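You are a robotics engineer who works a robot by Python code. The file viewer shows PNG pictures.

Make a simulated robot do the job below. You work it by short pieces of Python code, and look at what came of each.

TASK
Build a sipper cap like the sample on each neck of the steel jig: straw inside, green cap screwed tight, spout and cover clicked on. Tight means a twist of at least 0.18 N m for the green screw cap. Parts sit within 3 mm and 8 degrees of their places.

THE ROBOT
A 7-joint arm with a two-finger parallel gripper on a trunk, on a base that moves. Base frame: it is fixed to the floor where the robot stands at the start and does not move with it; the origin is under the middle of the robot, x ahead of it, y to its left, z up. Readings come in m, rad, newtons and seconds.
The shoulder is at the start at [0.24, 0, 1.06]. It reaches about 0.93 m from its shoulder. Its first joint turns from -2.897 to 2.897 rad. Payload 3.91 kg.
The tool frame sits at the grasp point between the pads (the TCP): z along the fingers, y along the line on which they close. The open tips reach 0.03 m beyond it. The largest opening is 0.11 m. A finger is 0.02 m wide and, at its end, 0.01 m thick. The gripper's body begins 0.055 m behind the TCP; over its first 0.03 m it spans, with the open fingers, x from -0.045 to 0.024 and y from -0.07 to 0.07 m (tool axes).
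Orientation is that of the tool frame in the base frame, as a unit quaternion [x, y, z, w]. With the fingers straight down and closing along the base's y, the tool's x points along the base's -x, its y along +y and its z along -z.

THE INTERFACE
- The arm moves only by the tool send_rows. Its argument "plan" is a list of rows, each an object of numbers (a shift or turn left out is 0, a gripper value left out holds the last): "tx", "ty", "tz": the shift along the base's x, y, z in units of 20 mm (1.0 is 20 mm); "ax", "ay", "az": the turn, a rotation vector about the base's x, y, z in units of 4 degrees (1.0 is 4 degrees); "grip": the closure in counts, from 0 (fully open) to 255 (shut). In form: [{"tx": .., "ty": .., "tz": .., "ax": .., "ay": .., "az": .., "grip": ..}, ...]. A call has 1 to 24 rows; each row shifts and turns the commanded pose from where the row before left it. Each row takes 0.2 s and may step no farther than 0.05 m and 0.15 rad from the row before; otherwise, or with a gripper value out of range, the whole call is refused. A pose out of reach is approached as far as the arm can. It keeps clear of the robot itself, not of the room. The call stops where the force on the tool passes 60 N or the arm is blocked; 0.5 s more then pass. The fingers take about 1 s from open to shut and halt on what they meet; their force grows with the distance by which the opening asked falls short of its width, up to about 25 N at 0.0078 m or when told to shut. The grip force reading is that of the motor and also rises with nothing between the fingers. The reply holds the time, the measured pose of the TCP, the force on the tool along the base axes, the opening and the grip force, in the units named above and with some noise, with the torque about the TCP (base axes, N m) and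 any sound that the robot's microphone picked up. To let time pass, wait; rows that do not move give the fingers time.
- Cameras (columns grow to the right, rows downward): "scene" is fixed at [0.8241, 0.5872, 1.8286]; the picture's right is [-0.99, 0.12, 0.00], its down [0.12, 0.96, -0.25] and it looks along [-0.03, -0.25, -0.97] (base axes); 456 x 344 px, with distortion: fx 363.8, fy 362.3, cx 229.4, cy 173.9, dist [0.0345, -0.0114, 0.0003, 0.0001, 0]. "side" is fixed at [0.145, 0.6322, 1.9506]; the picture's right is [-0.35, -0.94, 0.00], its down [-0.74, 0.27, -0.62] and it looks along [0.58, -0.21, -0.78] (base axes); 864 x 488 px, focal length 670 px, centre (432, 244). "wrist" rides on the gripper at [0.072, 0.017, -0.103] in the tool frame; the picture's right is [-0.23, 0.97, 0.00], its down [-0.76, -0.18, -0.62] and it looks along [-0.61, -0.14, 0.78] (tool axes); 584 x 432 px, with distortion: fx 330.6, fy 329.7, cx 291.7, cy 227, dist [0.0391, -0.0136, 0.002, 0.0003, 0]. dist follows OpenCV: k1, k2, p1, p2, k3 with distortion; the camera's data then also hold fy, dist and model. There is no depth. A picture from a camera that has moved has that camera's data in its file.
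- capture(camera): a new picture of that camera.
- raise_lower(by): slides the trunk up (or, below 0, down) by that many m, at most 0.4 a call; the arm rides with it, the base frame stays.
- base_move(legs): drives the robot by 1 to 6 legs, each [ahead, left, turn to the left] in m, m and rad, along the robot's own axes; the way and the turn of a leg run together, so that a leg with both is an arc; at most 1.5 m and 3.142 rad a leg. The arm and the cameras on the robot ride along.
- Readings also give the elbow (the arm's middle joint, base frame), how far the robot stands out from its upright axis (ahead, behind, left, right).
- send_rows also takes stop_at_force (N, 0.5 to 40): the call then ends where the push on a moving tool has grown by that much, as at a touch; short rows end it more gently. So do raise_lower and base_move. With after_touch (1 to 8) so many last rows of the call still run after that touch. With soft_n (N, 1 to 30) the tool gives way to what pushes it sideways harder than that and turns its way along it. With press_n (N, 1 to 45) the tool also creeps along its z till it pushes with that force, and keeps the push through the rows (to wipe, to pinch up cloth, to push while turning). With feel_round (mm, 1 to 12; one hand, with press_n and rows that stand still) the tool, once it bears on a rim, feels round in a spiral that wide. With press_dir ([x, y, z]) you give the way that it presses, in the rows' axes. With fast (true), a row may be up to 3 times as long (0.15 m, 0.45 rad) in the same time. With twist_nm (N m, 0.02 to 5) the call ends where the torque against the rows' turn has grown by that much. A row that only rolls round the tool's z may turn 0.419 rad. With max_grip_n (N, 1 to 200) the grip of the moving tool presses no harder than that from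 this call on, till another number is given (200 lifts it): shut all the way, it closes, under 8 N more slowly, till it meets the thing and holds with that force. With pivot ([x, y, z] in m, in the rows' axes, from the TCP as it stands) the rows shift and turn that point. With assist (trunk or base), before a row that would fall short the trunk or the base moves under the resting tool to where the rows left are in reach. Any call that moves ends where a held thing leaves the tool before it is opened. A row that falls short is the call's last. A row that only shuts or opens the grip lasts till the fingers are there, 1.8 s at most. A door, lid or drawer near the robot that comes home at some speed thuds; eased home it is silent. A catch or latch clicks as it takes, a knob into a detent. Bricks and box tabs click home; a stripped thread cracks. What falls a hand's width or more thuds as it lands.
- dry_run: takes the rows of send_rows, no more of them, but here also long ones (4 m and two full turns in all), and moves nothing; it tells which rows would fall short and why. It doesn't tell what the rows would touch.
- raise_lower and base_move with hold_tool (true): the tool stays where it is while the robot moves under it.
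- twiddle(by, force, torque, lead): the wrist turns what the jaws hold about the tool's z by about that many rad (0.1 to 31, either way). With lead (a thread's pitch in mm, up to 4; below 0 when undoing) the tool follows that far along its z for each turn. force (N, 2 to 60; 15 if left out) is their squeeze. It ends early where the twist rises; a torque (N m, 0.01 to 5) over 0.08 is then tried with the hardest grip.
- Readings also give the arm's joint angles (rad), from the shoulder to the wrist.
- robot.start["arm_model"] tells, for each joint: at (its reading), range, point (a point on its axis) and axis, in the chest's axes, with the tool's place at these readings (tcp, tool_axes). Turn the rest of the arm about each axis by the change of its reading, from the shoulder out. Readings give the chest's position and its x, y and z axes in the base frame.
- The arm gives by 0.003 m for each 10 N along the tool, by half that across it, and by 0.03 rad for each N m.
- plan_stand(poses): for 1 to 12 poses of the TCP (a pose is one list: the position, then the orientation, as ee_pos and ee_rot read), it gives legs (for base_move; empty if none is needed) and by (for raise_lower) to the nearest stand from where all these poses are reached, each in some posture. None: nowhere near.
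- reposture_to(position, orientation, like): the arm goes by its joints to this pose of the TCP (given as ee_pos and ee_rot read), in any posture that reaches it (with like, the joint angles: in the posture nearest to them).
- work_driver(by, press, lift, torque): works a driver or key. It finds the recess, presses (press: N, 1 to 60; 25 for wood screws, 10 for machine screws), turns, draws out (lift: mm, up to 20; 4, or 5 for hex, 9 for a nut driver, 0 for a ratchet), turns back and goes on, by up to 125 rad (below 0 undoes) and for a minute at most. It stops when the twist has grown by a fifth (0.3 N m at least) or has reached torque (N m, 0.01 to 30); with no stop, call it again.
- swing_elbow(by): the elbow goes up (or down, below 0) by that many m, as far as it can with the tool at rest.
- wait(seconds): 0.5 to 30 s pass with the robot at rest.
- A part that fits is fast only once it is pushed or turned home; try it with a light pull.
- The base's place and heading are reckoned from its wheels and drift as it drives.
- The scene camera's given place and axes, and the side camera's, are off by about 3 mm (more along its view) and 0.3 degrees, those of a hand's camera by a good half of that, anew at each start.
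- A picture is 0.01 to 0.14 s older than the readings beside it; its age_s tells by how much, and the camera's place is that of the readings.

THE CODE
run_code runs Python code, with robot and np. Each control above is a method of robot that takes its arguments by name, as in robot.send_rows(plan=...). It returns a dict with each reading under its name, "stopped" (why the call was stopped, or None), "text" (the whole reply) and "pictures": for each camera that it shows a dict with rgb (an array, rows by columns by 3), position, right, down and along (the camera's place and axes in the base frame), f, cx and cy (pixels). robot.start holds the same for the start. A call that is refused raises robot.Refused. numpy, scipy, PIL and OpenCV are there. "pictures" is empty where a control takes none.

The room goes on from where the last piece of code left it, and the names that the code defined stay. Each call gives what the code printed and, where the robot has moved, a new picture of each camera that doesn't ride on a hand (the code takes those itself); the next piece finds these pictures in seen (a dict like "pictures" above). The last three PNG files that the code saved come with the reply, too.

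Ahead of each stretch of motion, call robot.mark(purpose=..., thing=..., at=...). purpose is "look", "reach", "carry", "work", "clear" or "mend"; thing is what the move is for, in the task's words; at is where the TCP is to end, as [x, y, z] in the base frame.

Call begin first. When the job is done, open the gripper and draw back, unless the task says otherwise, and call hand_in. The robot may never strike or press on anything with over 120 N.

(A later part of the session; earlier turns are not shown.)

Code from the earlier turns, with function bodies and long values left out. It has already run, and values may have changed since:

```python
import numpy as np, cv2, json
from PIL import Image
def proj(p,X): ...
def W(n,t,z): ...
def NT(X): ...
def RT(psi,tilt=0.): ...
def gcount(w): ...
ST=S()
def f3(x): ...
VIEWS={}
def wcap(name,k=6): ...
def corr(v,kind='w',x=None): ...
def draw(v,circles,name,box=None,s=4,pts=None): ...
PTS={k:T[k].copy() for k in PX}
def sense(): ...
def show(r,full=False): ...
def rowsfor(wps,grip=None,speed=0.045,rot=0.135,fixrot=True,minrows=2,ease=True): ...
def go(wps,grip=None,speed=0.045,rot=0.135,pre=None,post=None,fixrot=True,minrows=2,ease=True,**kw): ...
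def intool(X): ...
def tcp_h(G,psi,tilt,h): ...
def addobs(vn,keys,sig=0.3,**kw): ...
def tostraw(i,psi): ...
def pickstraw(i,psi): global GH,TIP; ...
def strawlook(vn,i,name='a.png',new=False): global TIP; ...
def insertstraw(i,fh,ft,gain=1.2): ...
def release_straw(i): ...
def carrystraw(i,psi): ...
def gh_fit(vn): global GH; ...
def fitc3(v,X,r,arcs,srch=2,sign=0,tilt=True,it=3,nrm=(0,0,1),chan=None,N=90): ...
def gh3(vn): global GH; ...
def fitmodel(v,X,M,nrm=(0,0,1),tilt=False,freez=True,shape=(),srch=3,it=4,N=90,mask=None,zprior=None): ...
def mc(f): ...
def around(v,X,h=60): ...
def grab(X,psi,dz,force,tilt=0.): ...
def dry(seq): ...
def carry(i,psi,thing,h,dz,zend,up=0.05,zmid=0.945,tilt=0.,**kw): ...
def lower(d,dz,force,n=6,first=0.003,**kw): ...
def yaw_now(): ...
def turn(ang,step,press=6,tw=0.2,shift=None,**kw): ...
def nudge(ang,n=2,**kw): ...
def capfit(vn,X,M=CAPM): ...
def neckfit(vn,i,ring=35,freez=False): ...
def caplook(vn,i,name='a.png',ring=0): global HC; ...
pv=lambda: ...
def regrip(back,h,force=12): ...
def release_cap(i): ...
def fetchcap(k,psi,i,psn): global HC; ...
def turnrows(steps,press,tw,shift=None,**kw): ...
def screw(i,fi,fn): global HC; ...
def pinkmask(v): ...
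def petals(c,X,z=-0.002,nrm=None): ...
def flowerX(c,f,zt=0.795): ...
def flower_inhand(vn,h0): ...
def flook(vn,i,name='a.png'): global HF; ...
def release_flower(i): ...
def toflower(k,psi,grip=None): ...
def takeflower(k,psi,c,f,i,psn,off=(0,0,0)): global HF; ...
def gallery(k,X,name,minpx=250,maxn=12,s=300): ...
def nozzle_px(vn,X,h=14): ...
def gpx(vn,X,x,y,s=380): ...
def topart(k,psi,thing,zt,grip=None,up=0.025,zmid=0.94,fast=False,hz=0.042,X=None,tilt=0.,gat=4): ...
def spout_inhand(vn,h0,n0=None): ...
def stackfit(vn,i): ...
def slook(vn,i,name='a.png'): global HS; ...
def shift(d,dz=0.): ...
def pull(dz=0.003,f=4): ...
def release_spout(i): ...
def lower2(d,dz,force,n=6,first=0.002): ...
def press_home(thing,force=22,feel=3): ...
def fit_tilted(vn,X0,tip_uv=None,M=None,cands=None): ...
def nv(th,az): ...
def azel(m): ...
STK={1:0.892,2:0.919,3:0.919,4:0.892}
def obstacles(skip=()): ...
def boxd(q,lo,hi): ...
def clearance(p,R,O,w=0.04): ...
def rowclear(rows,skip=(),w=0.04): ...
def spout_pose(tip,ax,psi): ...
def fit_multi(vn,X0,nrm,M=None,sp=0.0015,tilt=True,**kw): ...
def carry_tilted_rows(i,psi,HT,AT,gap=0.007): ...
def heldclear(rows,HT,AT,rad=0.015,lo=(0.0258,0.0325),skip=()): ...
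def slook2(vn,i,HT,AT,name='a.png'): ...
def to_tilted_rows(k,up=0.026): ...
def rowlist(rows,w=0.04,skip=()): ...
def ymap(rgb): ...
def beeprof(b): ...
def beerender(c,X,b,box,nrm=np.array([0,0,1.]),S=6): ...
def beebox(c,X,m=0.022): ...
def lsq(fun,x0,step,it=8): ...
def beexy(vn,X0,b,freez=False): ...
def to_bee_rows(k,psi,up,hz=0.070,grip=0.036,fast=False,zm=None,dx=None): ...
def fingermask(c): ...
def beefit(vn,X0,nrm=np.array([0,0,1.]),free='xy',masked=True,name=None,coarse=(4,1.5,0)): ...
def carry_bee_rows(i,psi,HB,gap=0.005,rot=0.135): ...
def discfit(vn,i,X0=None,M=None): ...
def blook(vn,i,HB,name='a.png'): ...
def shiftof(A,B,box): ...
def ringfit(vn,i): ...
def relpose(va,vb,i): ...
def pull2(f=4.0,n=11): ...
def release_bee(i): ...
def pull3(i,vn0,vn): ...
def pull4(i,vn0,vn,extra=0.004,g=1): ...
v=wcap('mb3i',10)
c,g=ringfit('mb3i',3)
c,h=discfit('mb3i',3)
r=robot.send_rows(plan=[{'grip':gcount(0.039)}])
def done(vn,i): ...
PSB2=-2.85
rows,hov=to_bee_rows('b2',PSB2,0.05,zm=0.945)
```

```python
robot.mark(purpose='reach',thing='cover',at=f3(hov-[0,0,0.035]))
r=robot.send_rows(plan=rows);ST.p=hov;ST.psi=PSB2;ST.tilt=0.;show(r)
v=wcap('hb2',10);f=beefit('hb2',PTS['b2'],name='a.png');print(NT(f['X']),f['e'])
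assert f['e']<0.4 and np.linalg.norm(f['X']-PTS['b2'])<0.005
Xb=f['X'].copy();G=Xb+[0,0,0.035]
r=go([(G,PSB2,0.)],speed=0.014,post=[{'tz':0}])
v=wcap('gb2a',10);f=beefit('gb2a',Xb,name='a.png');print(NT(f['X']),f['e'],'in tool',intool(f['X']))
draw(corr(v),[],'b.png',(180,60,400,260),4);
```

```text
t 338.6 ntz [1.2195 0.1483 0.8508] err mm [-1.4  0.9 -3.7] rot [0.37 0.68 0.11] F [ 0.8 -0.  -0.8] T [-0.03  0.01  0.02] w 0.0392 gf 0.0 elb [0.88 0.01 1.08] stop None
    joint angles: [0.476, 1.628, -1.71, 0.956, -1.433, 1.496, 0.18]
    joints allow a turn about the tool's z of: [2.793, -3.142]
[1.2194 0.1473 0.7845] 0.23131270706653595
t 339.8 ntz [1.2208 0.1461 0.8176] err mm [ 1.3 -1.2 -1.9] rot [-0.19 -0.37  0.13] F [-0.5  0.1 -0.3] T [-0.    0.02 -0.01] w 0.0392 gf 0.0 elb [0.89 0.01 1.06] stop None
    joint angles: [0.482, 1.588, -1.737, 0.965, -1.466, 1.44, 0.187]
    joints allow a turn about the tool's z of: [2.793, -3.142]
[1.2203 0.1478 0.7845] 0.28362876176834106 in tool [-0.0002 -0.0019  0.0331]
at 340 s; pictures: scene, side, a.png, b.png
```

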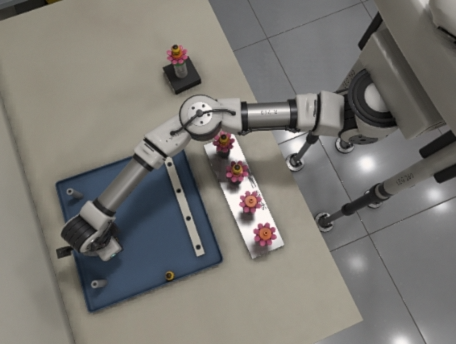

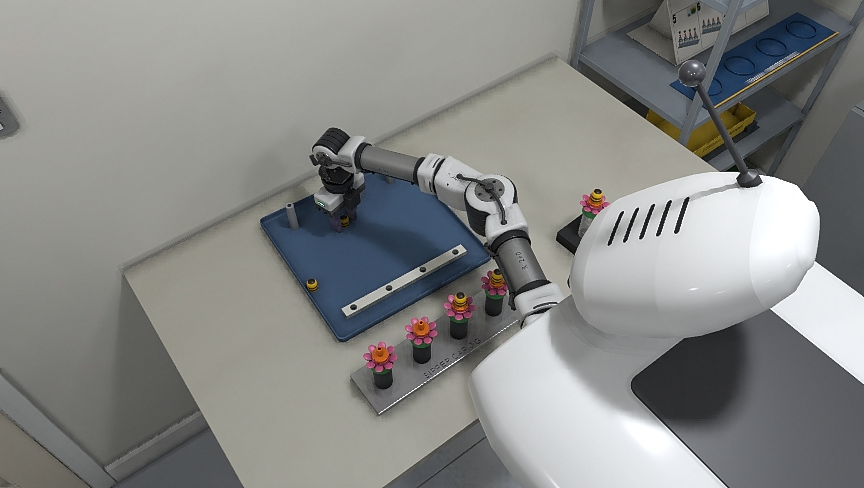

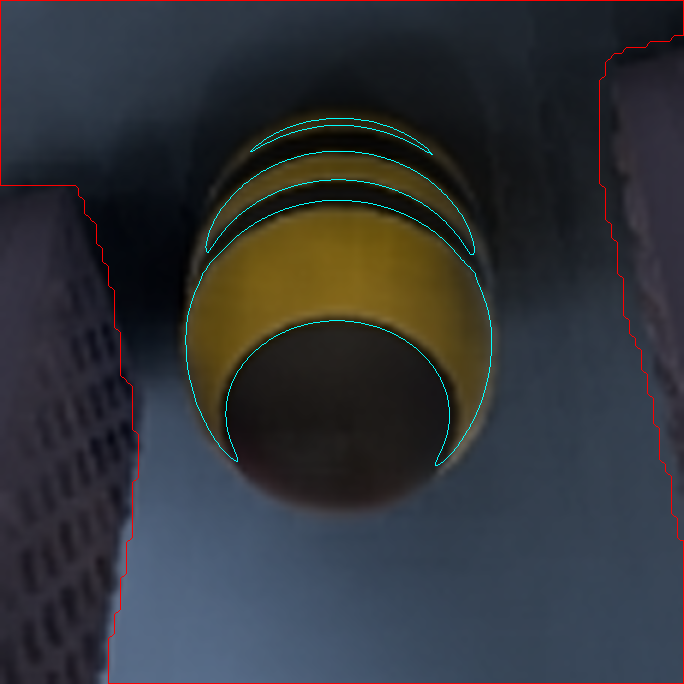

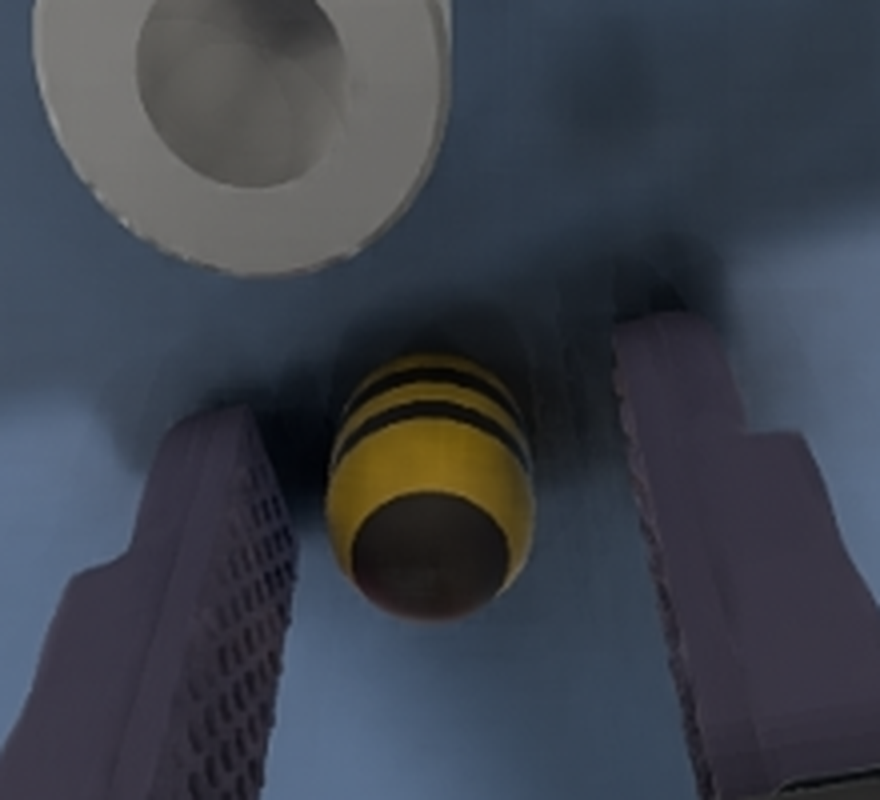

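```python
r=robot.send_rows(plan=[{'grip':255}],max_grip_n=22);show(r)
v=wcap('gb2',10);f=beefit('gb2',f['X']);HB=intool(f['X']);print(NT(f['X']),f['e'],'in tool',HB);HB[1]=0
assert 0.019<r['gripper_width']<0.022
PS2=-2.2
rows,hov=carry_bee_rows(2,PS2,HB);print(rowclear(rows,skip=(2,),w=0.021));rowlist(rows,0.021);txt=robot.dry_run(plan=rows)['text'];print(txt);assert 'every row' in txt
robot.mark(purpose='carry',thing='cover',at=f3(hov-[0,0,0.023]))
r=robot.send_rows(plan=rows);ST.p=hov;ST.psi=PS2;show(r)
f,fd,d=blook('cb2',2,HB)
```

```text
t 340.7 ntz [1.2207 0.1462 0.8175] err mm [ 1.3 -1.1 -2. ] rot [-0.19 -0.38  0.14] F [0.5 0.5 0.2] T [ 0.02  0.01 -0.06] w 0.0207 gf 18.7 elb [0.89 0.01 1.06] stop None
    mean force: [-0.07, -0.01, -0.01]
    joint angles: [0.482, 1.588, -1.737, 0.965, -1.466, 1.44, 0.187]
    joints allow a turn about the tool's z of: [2.793, -3.142]
[1.2207 0.1457 0.7845] 0.3161716163158417 in tool [-0.0004  0.0003  0.033 ]
{'fing': 0.047, 'body': 0.081, 'wrist': 0.141, 'cam': 0.131}
[1.221 0.146 0.837] {'fing': 0.334, 'body': 0.285, 'wrist': 0.298, 'cam': 0.406}
[1.21  0.148 0.874] {'fing': 0.323, 'body': 0.275, 'wrist': 0.298, 'cam': 0.402}
[1.185 0.152 0.904] {'fing': 0.296, 'body': 0.253, 'wrist': 0.287, 'cam': 0.386}
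[1.154 0.156 0.926] {'fing': 0.263, 'body': 0.228, 'wrist': 0.27, 'cam': 0.362}
[1.12  0.162 0.944] {'fing': 0.228, 'body': 0.203, 'wrist': 0.249, 'cam': 0.336}
[1.084 0.167 0.958] {'fing': 0.192, 'body': 0.18, 'wrist': 0.228, 'cam': 0.309}
[1.046 0.173 0.967] {'fing': 0.157, 'body': 0.158, 'wrist': 0.209, 'cam': 0.282}
[1.008 0.179 0.972] {'fing': 0.121, 'body': 0.134, 'wrist': 0.19, 'cam': 0.254}
[0.969 0.185 0.973] {'fing': 0.087, 'body': 0.116, 'wrist': 0.175, 'cam': 0.226}
[0.931 0.191 0.975] {'fing': 0.061, 'body': 0.111, 'wrist': 0.166, 'cam': 0.198}
[0.892 0.197 0.975] {'fing': 0.031, 'body': 0.107, 'wrist': 0.162, 'cam': 0.175}
[0.854 0.203 0.976] {'fing': 0.026, 'body': 0.102, 'wrist': 0.161, 'cam': 0.156}
[0.838 0.205 0.967] {'fing': 0.017, 'body': 0.092, 'wrist': 0.152, 'cam': 0.141}
[0.838 0.205 0.96 ] {'fing': 0.01, 'body': 0.085, 'wrist': 0.145, 'cam': 0.135}
[0.838 0.205 0.956] {'fing': 0.006, 'body': 0.081, 'wrist': 0.141, 'cam': 0.131}
every row is in reach
t 344.2 ntz [0.8361 0.205  0.9561] err mm [-1.6  0.   0.3] rot [ 0.25  0.11 -0.38] F [-0.1 -0.2 -0.2] T [ 0.   -0.02  0.02] w 0.0207 gf 19.2 elb [ 0.74 -0.14  1.16] stop None
    joint angles: [1.098, 1.831, -1.314, 2.454, -1.206, 1.525, 0.45]
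    joints allow a turn about the tool's z of: [2.618, -3.491]
in tool [-0.0002 -0.0002  0.033 ] 0.288 disc [0.8362 0.2047 0.9178] 0.16 92 neck [0.8362 0.2049 0.8749] 0.17 [30, 10, 9, 13] cover - nozzle [-0.4  0.4  5.3] by HB [-0.4  0.2  5.3]
at 344 s; pictures: scene, side, a.png
```

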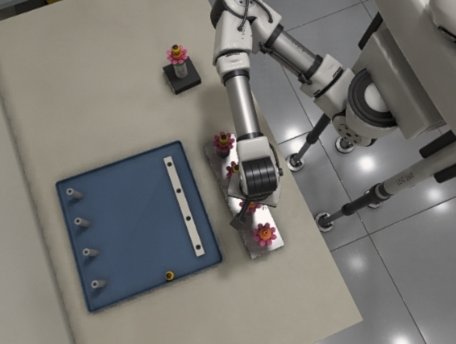

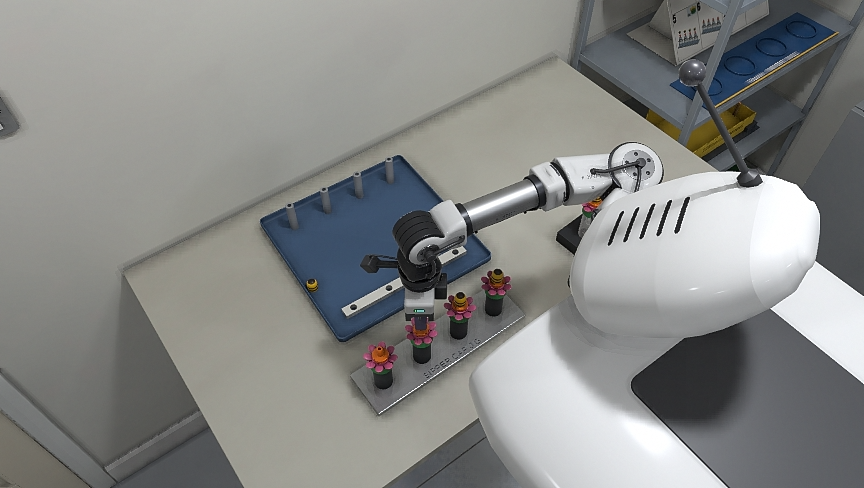

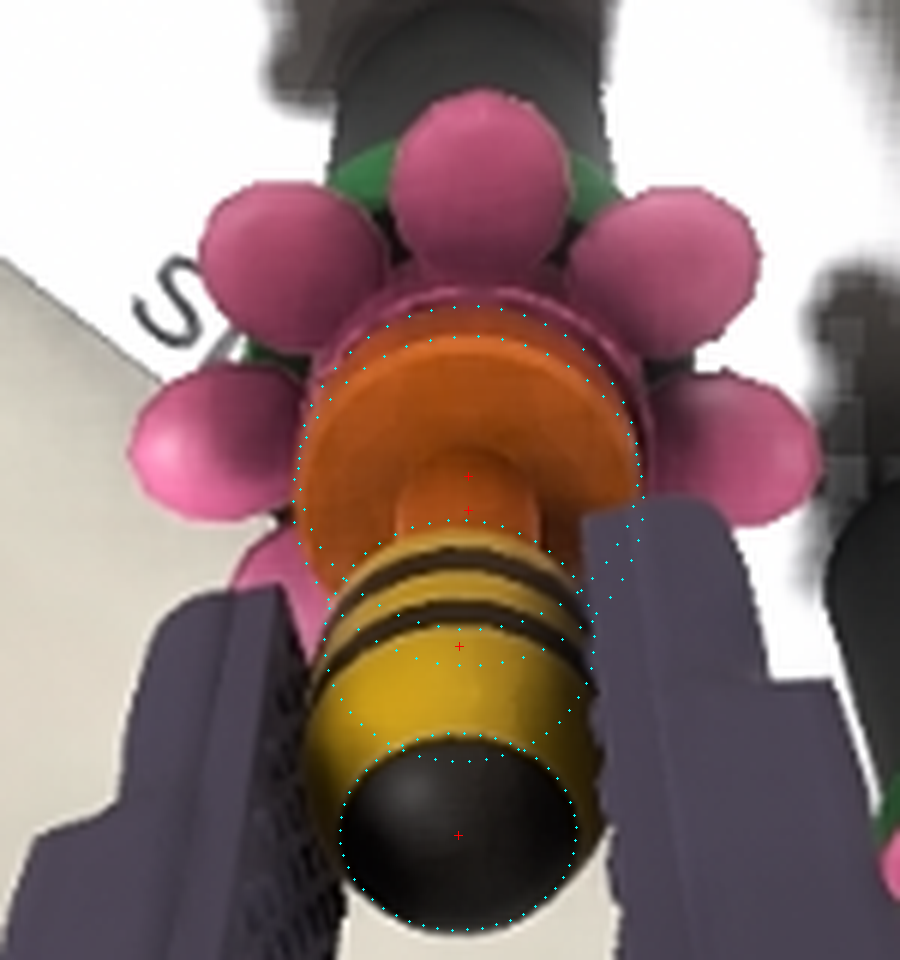

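```python
def seat_bee(i,d,vn):
    dd=d+ST.Ra.apply([0.00035,0,0]);print('correct',NT(dd));dz=-dd[2]+0.0188+0.0032;lat=dd*[0.65,0.65,0]
    robot.mark(purpose='work',thing='cover',at=f3(ST.P+dd-[0,0,0.0188]))
    rows=[dict(tx=float(lat[0]/0.02),ty=float(lat[1]/0.02),tz=-0.002/0.02)]+[{'tz':float(-(dz-0.007)/6/0.02)}]*6+[{'tz':-0.002/0.02}]*2+[{'tz':-0.001/0.02},{'tz':0}]
    P2=ST.P+lat-[0,0,dz];r=robot.send_rows(plan=rows,stop_at_force=15);ST.p=P2;show(r);return (r,)+blook(vn,i,HB)
r,f,fd,d=seat_bee(2,d,'sb2')
```

```text
correct [ 0.0006 -0.0001 -0.0053]
t 346.6 ntz [0.8378 0.2065 0.9318] err mm [1.3 1.5 2.9] rot [ 0.2   0.12 -0.32] F [-2.8  0.6  5.6] T [0.01 0.01 0.  ] w 0.0207 gf 19.2 elb [ 0.74 -0.14  1.15] stop None
    joint angles: [1.091, 1.808, -1.391, 2.475, -1.281, 1.491, 0.459]
    joints allow a turn about the tool's z of: [2.618, -3.491]
    heard: snap
in tool [-0.0003 -0.0002  0.033 ] 0.274 disc [0.8373 0.2063 0.9178] 0.19 75 neck [0.8373 0.2065 0.8749] 0.3 [37, 10, 10, 18] cover - nozzle [  0.1   0.2 -19.1] by HB [  0.2   0.  -19.1]
at 347 s; pictures: scene, side, a.png
```

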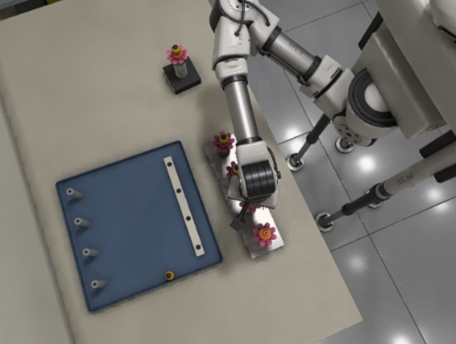

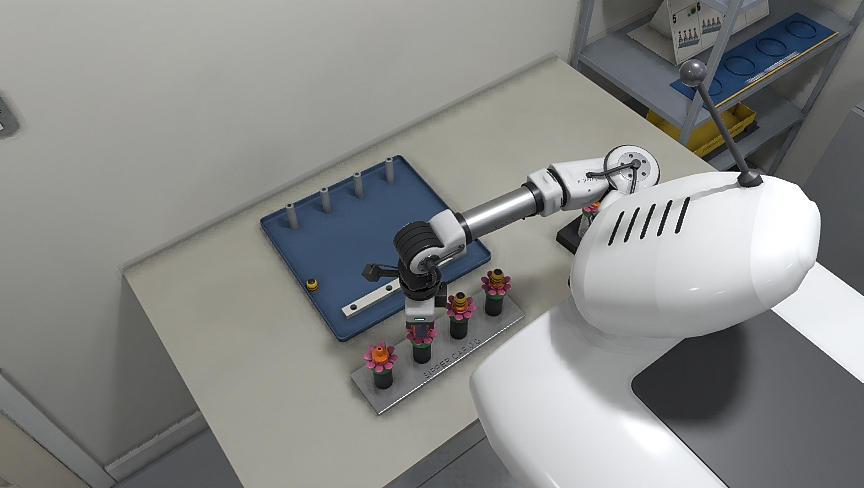

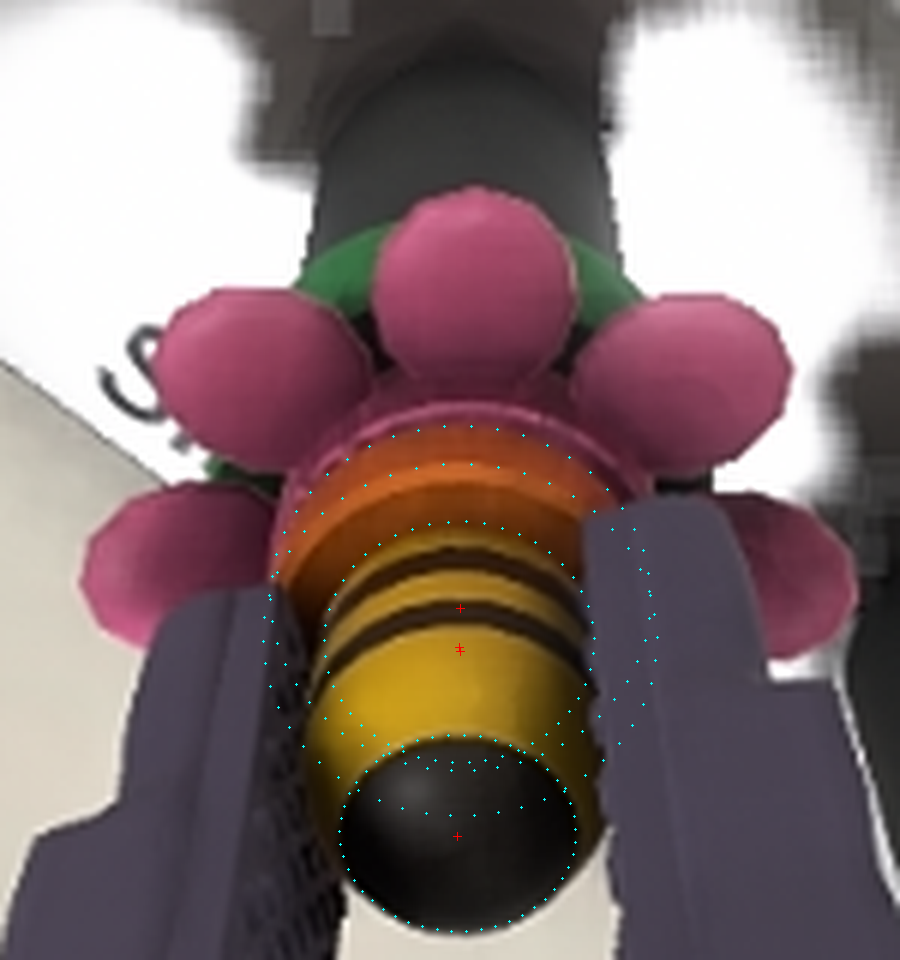

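```python
robot.mark(purpose='clear',thing='cover',at=f3(ST.P+[0,0,0.04]))
r=robot.send_rows(plan=[{'grip':gcount(0.038)}]);show(r);STK[2]=0.931
done('db2',2)
ims=[]
for vn in['gf1','hf1','cg1']:
    c=corr(VIEWS[vn]);X=PTS['b1'];nb=NT(X);q=proj(c,X+[0,0,0.01])[0]
    pts=[W(nb[0]+a,nb[1]+b_,0.7895) for a in(-0.029,-0.019,-0.0105,0.0105,0.019,0.029) for b_ in(-0.01,0.01)]
    h=75 if vn!='cg1' else 45
    ims.append(cv2.resize(draw(c,[(X,0.0103)],None,(int(q[0])-h,int(q[1])-h,int(q[0])+h,int(q[1])+h),4,pts=np.array(pts)),(500,500)))
Image.fromarray(np.hstack(ims)).save('b.png')
PSB1=-np.pi/2
rows,hov=to_bee_rows('b1',PSB1,0.042,zm=0.95);rowlist(rows);print(robot.dry_run(plan=rows+[{'tz':-1.75}])['text'])
```

```text
t 347.8 ntz [0.8378 0.2065 0.9317] err mm [1.3 1.6 2.9] rot [ 0.19  0.1  -0.36] F [ 0.3 -0.2  0.2] T [-0.   -0.04  0.01] w 0.0378 gf 0.1 elb [ 0.74 -0.15  1.15] stop None
    mean force: [-0.07, -0.25, 0.07]
    joint angles: [1.091, 1.81, -1.389, 2.477, -1.279, 1.491, 0.461]
    joints allow a turn about the tool's z of: [2.618, -3.491]
cover done [0.8374 0.2066 0.899 ] 0.228 vs disc [  0.2   0.2 -18.8] tilt [-0.4598 -1.3292] disc-ring [-0.8  0.2 26.6]
[0.838 0.206 0.952] {'fing': 0.0, 'body': 0.076, 'wrist': 0.136, 'cam': 0.119}
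[0.856 0.212 0.971] {'fing': 0.009, 'body': 0.095, 'wrist': 0.155, 'cam': 0.144}
[0.895 0.225 0.965] {'fing': 0.022, 'body': 0.089, 'wrist': 0.149, 'cam': 0.159}
[0.933 0.237 0.959] {'fing': 0.05, 'body': 0.083, 'wrist': 0.146, 'cam': 0.173}
[0.971 0.25  0.951] {'fing': 0.076, 'body': 0.085, 'wrist': 0.151, 'cam': 0.192}
[1.009 0.262 0.939] {'fing': 0.105, 'body': 0.102, 'wrist': 0.164, 'cam': 0.208}
[1.045 0.273 0.925] {'fing': 0.138, 'body': 0.129, 'wrist': 0.183, 'cam': 0.223}
[1.079 0.284 0.905] {'fing': 0.171, 'body': 0.152, 'wrist': 0.198, 'cam': 0.239}
[1.104 0.292 0.874] {'fing': 0.196, 'body': 0.165, 'wrist': 0.201, 'cam': 0.249}
[1.11  0.294 0.854] {'fing': 0.202, 'body': 0.168, 'wrist': 0.198, 'cam': 0.249}
every row is in reach
at 348 s; pictures: scene, side, a.png, b.png
```

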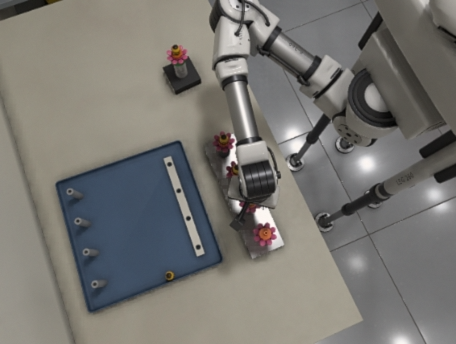

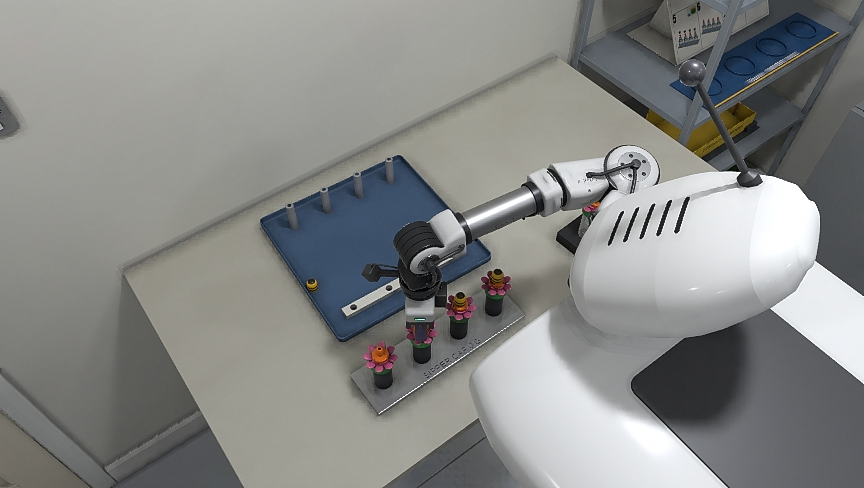

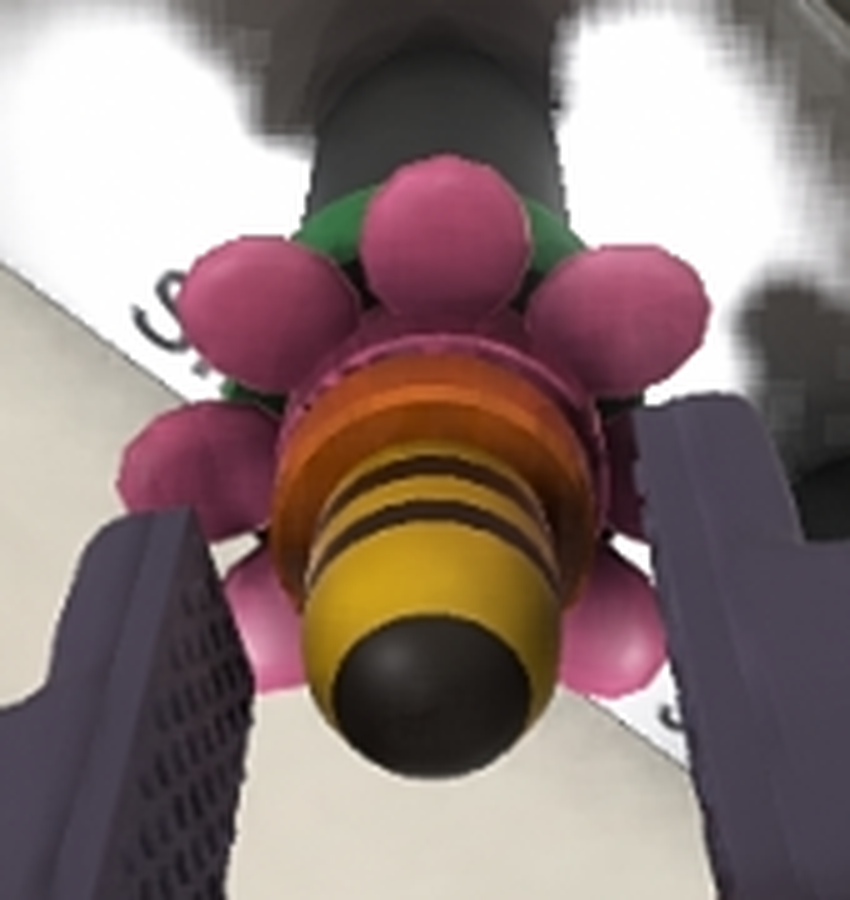

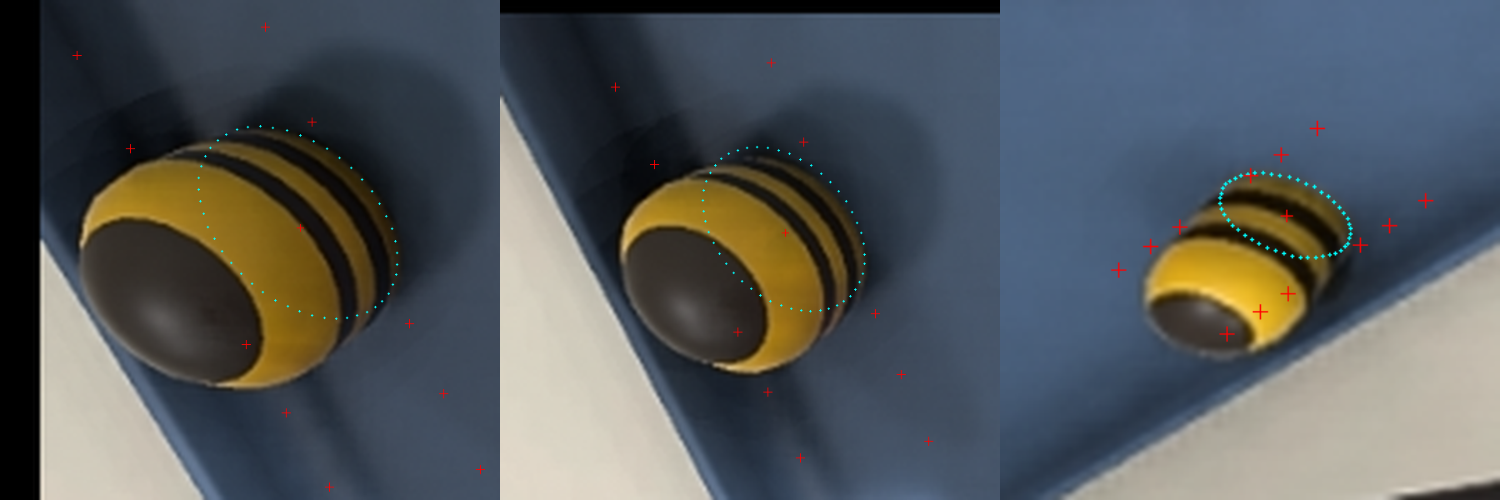

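```python
dx=W(0,-0.0015,0)-W(0,0,0)
rows,hov=to_bee_rows('b1',PSB1,0.042,zm=0.95,dx=dx);rows[0]['tz']+=0.55;rows[1]['tz']-=0.45;rows[2]['tz']-=0.1
robot.mark(purpose='reach',thing='cover',at=f3(hov-[0,0,0.035]))
r=robot.send_rows(plan=rows);ST.p=hov;ST.psi=PSB1;ST.tilt=0.;show(r)
v=wcap('hb1',10);f=beefit('hb1',PTS['b1'],name='a.png');print(NT(f['X']),f['e'])
assert f['e']<0.4 and np.linalg.norm(f['X']-PTS['b1'])<0.005
Xb=f['X'].copy();G=Xb+dx+[0,0,0.036]
r=go([(G,PSB1,0.)],speed=0.014,post=[{'tz':0}],stop_at_force=6)
v=wcap('gb1a',10);f=beefit('gb1a',Xb,name='a.png');print(NT(f['X']),f['e'],'in tool',intool(f['X']))
draw(corr(v),[],'b.png',(180,60,400,260),4);
```

```text
t 350.3 ntz [1.1078 0.2917 0.8533] err mm [-2.  -1.1 -1.2] rot [-0.02 -0.1   0.33] F [ 0.6  0.7 -0.3] T [ 0.02 -0.01 -0.02] w 0.0378 gf 0.1 elb [0.89 0.01 1.08] stop None
    joint angles: [0.497, 1.634, -1.653, 1.494, -1.503, 1.492, -0.581]
    joints allow a turn about the tool's z of: [3.491, -2.269]
[1.1077 0.2951 0.7845] 0.2889097332954407
t 352.0 ntz [1.1104 0.2935 0.8201] err mm [ 2.8 -0.1 -0.4] rot [ 0.02 -0.18 -0.2 ] F [1.2 0.3 0.1] T [ 0.    0.   -0.01] w 0.0378 gf 0.0 elb [0.89 0.01 1.06] stop None
    joint angles: [0.485, 1.592, -1.693, 1.482, -1.541, 1.449, -0.571]
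    joints allow a turn about the tool's z of: [3.491, -2.443]
[1.1094 0.2945 0.7845] 0.3118021488189697 in tool [ 0.001  -0.0012  0.0356]
at 352 s; pictures: scene, side, a.png, b.png
```

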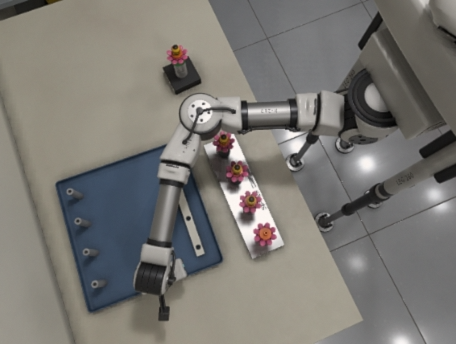

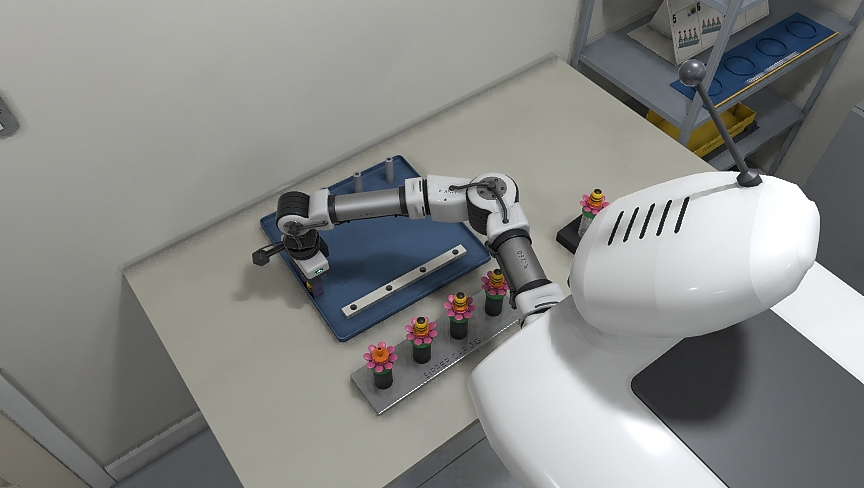

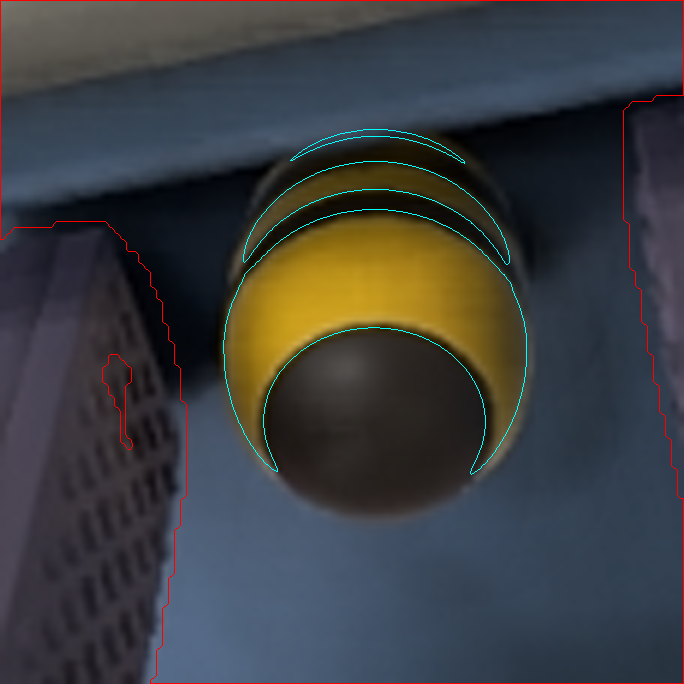

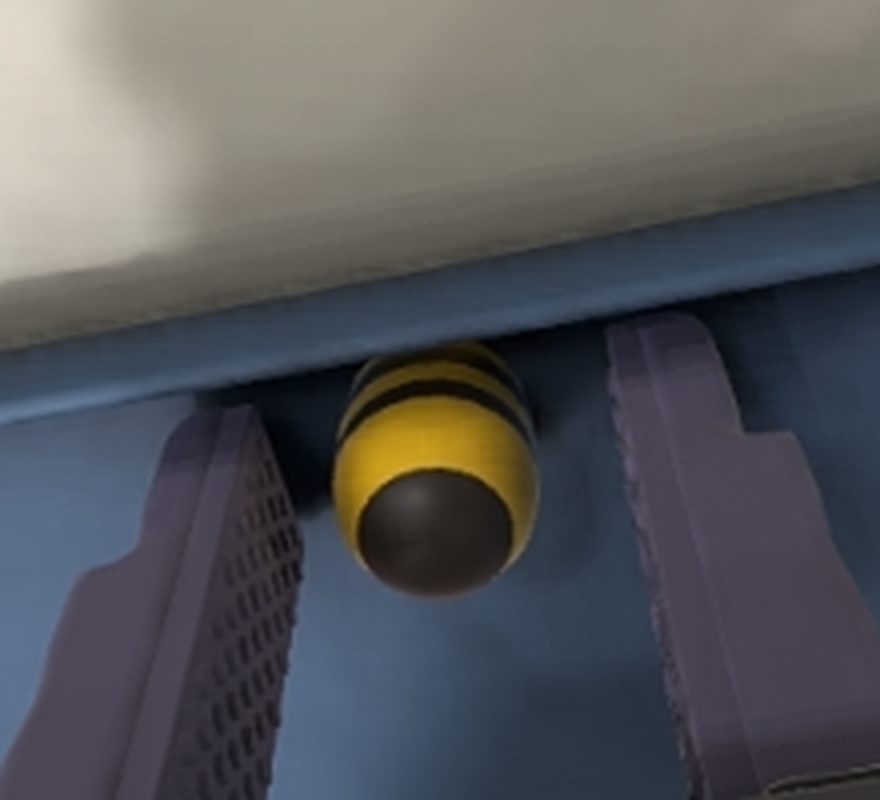

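```python
r=robot.send_rows(plan=[{'grip':255}],max_grip_n=22);show(r)
v=wcap('gb1',10);f=beefit('gb1',f['X']);HB=intool(f['X']);print(NT(f['X']),f['e'],'in tool',HB);HB[1]=0
assert 0.019<r['gripper_width']<0.022
PS1=-np.pi/2
rows,hov=carry_bee_rows(1,PS1,HB);print(rowclear(rows,skip=(1,),w=0.021));txt=robot.dry_run(plan=rows)['text'];print(txt);assert 'every row' in txt
print('seated clearance',clearance(hov-[0,0,0.024],RT(PS1),obstacles((1,)),0.038))
robot.mark(purpose='carry',thing='cover',at=f3(hov-[0,0,0.023]))
r=robot.send_rows(plan=rows);ST.p=hov;ST.psi=PS1;show(r)
f,fd,d=blook('cb1',1,HB)
```

```text
t 353.3 ntz [1.11   0.2935 0.8201] err mm [ 2.3 -0.  -0.4] rot [ 0.02 -0.21 -0.21] F [0.3 1.  0.3] T [-0.01  0.01  0.05] w 0.0202 gf 19.5 elb [0.89 0.01 1.07] stop None
    mean force: [0.19, 0.32, 0.04]
    joint angles: [0.485, 1.592, -1.693, 1.485, -1.541, 1.449, -0.569]
    joints allow a turn about the tool's z of: [3.491, -2.443]
[1.1098 0.2946 0.7845] 0.2940313220024109 in tool [ 0.0011 -0.0002  0.0356]
{'fing': 0.058, 'body': 0.088, 'wrist': 0.143, 'cam': 0.179}
every row is in reach
seated clearance {'fing': np.float64(0.04786725867000007), 'body': np.float64(0.06566424858956149), 'wrist': np.float64(0.11963067874730307), 'cam': np.float64(0.1636889560466514)}
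t 356.2 ntz [0.8352 0.2939 0.9578] err mm [-1.4  0.2 -0.7] rot [0.29 0.37 0.29] F [ 0.  -0.7 -0.2] T [-0.   -0.04 -0.01] w 0.0202 gf 20.0 elb [ 0.82 -0.07  1.16] stop None
    joint angles: [0.773, 1.82, -1.347, 2.372, -1.234, 1.538, 0.047]
    joints allow a turn about the tool's z of: [2.967, -3.142]
in tool [ 0.0011 -0.0001  0.0356] 0.339 disc [0.8356 0.2951 0.9178] 0.19 83 neck [0.8362 0.2957 0.8749] 0.22 [26, 0, 0, 4] cover - nozzle [-0.7  0.1  4.3] by HB [-0.6  0.1  4.3]
at 356 s; pictures: scene, side, a.png
```

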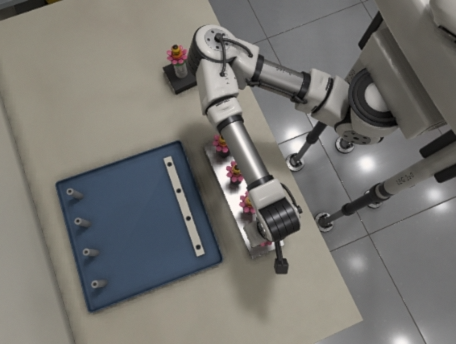

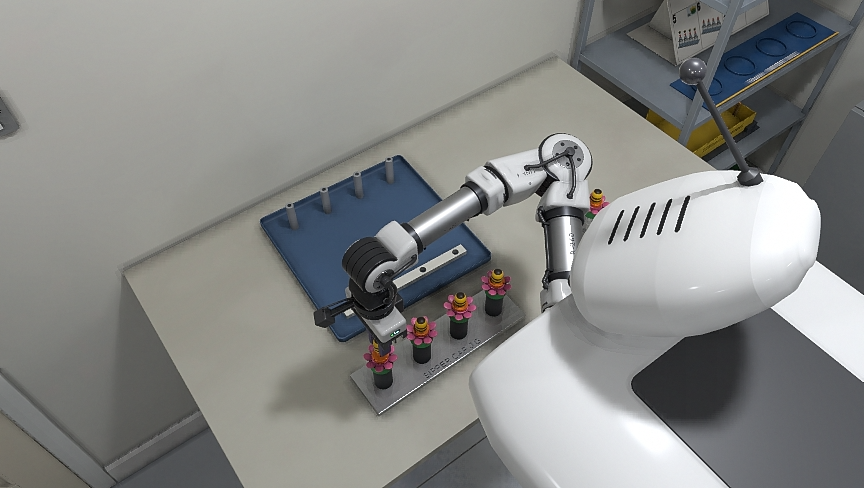

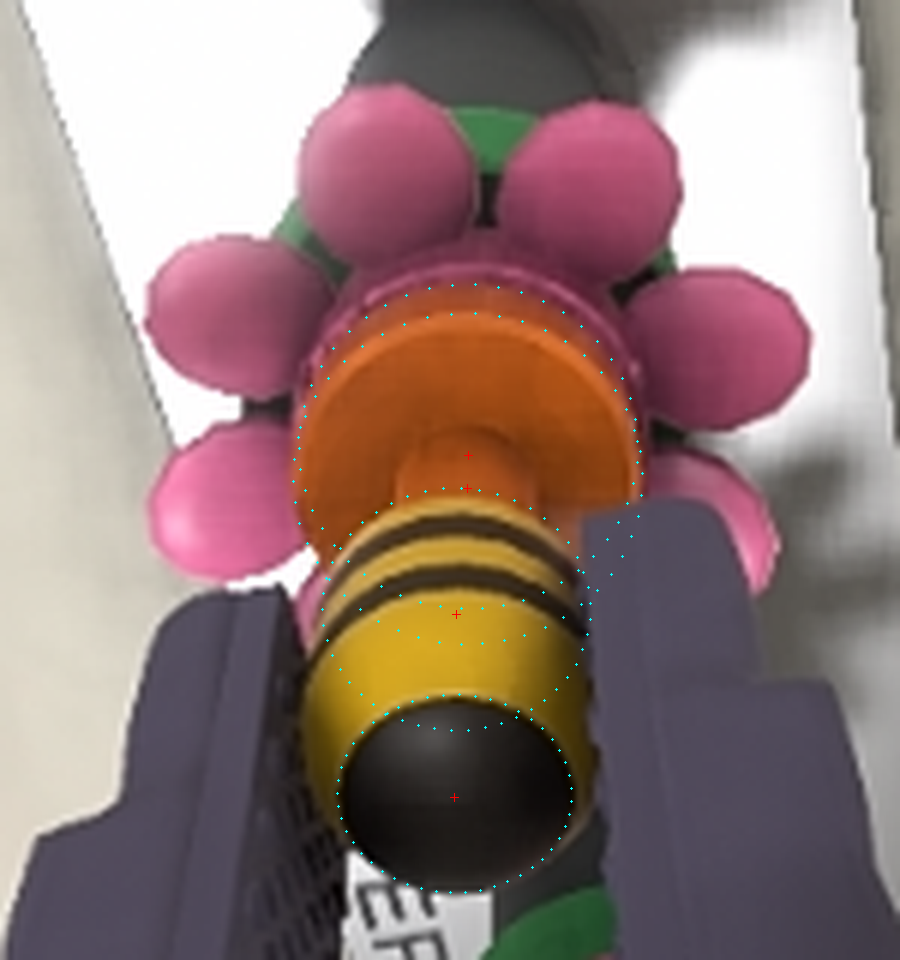

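```python
d2=d.copy();d2[:2]*=0.4
r,f,fd,d=seat_bee(1,d2,'sb1')
```

```text
correct [ 0.0003  0.0003 -0.0043]
t 358.6 ntz [0.8377 0.2943 0.9348] err mm [2.3 0.3 3.4] rot [0.19 0.02 0.35] F [-0.3 -1.6  7.2] T [-0.05 -0.03 -0.01] w 0.0202 gf 19.7 elb [ 0.83 -0.07  1.15] stop None
    joint angles: [0.766, 1.801, -1.412, 2.388, -1.297, 1.506, 0.059]
    joints allow a turn about the tool's z of: [2.967, -3.142]
    heard: snap
in tool [ 0.0012 -0.0001  0.0356] 0.3 disc [0.8374 0.2951 0.9178] 0.18 81 neck [0.8376 0.2948 0.8749] 0.22 [45, 0, 0, 14] cover - nozzle [  0.1   0.6 -18.6] by HB [  0.2   0.5 -18.6]
at 359 s; pictures: scene, side, a.png
```

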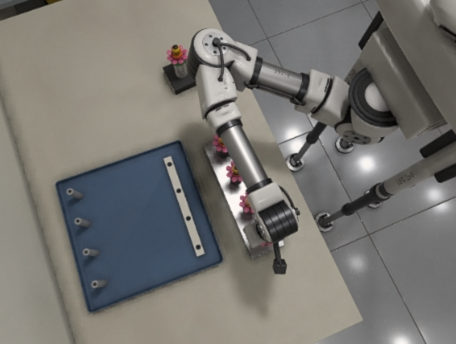

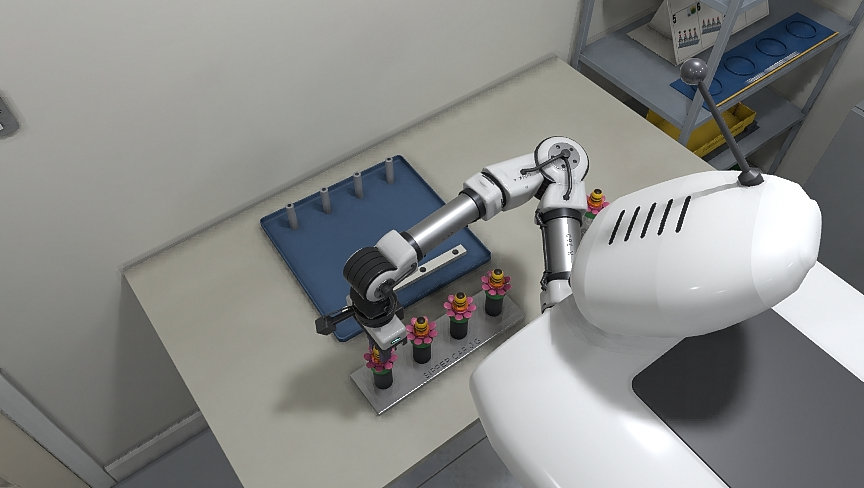

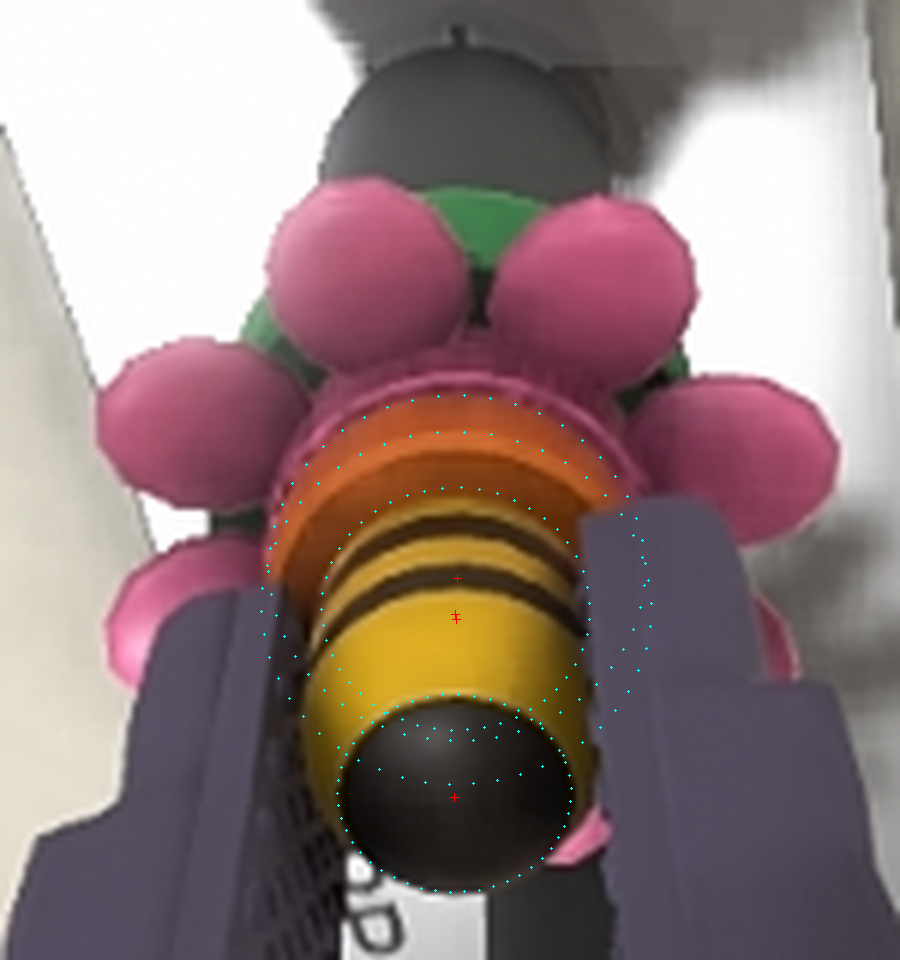

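```python
END=W(0.86,0.37,1.05)
robot.mark(purpose='clear',thing='cover',at=f3(END))
r=robot.send_rows(plan=[{'grip':gcount(0.04)}]);show(r);STK[1]=0.931
done('db1',1)
assert 'heard' not in r['text']
P0=ST.P.copy();rows=rowsfor([(P0+[0,0,0.05],PS1,0.),(P0*0.5+END*0.5+[0,0,0.025],PS1,0.),(END,PS1,0.)],speed=0.04)
rows[0]['tz']+=0.3;rows[-2]['tz']-=0.3;rows[2]['grip']=0
rowlist(rows);txt=robot.dry_run(plan=rows)['text'];print(txt);assert 'every row' in txt
r=robot.send_rows(plan=rows);ST.p=END;show(r)
v=wcap('end',10);draw(corr(v),[],'b.png',None,2);
```

```text
t 359.8 ntz [0.8377 0.2943 0.9348] err mm [2.3 0.3 3.4] rot [0.17 0.06 0.37] F [-0.3  0.5 -0.1] T [-0.   -0.05 -0.01] w 0.0405 gf 0.0 elb [ 0.83 -0.07  1.15] stop None
    mean force: [-0.17, 0.15, 0.07]
    joint angles: [0.766, 1.801, -1.412, 2.389, -1.295, 1.506, 0.059]
    joints allow a turn about the tool's z of: [2.967, -3.142]
cover done [0.8375 0.2955 0.899 ] 0.347 vs disc [ -0.    0.4 -18.8] tilt [ 0.064 -1.577] disc-ring [-0.4 -0.4 26.6]
[0.838 0.294 0.96 ] {'fing': 0.0, 'body': 0.084, 'wrist': 0.144, 'cam': 0.125}
[0.838 0.297 0.998] {'fing': 0.036, 'body': 0.122, 'wrist': 0.182, 'cam': 0.161}
[0.847 0.327 1.02 ] {'fing': 0.058, 'body': 0.144, 'wrist': 0.204, 'cam': 0.194}
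[0.856 0.356 1.038] {'fing': 0.085, 'body': 0.162, 'wrist': 0.222, 'cam': 0.225}
[0.86 0.37 1.05] {'fing': 0.102, 'body': 0.175, 'wrist': 0.234, 'cam': 0.243}
every row is in reach
t 361.4 ntz [0.8581 0.3719 1.0464] err mm [-1.9  1.9 -3.6] rot [-0.19  0.3  -0.22] F [ 0.4  0.2 -0.1] T [ 0.01  0.01 -0.04] w 0.1098 gf 0.1 elb [0.85 0.01 1.21] stop None
    joint angles: [0.534, 1.969, -1.257, 2.08, -1.068, 1.634, 0.061]
    joints allow a turn about the tool's z of: [2.967, -3.142]
at 361 s; pictures: scene, side, a.png, b.png
```

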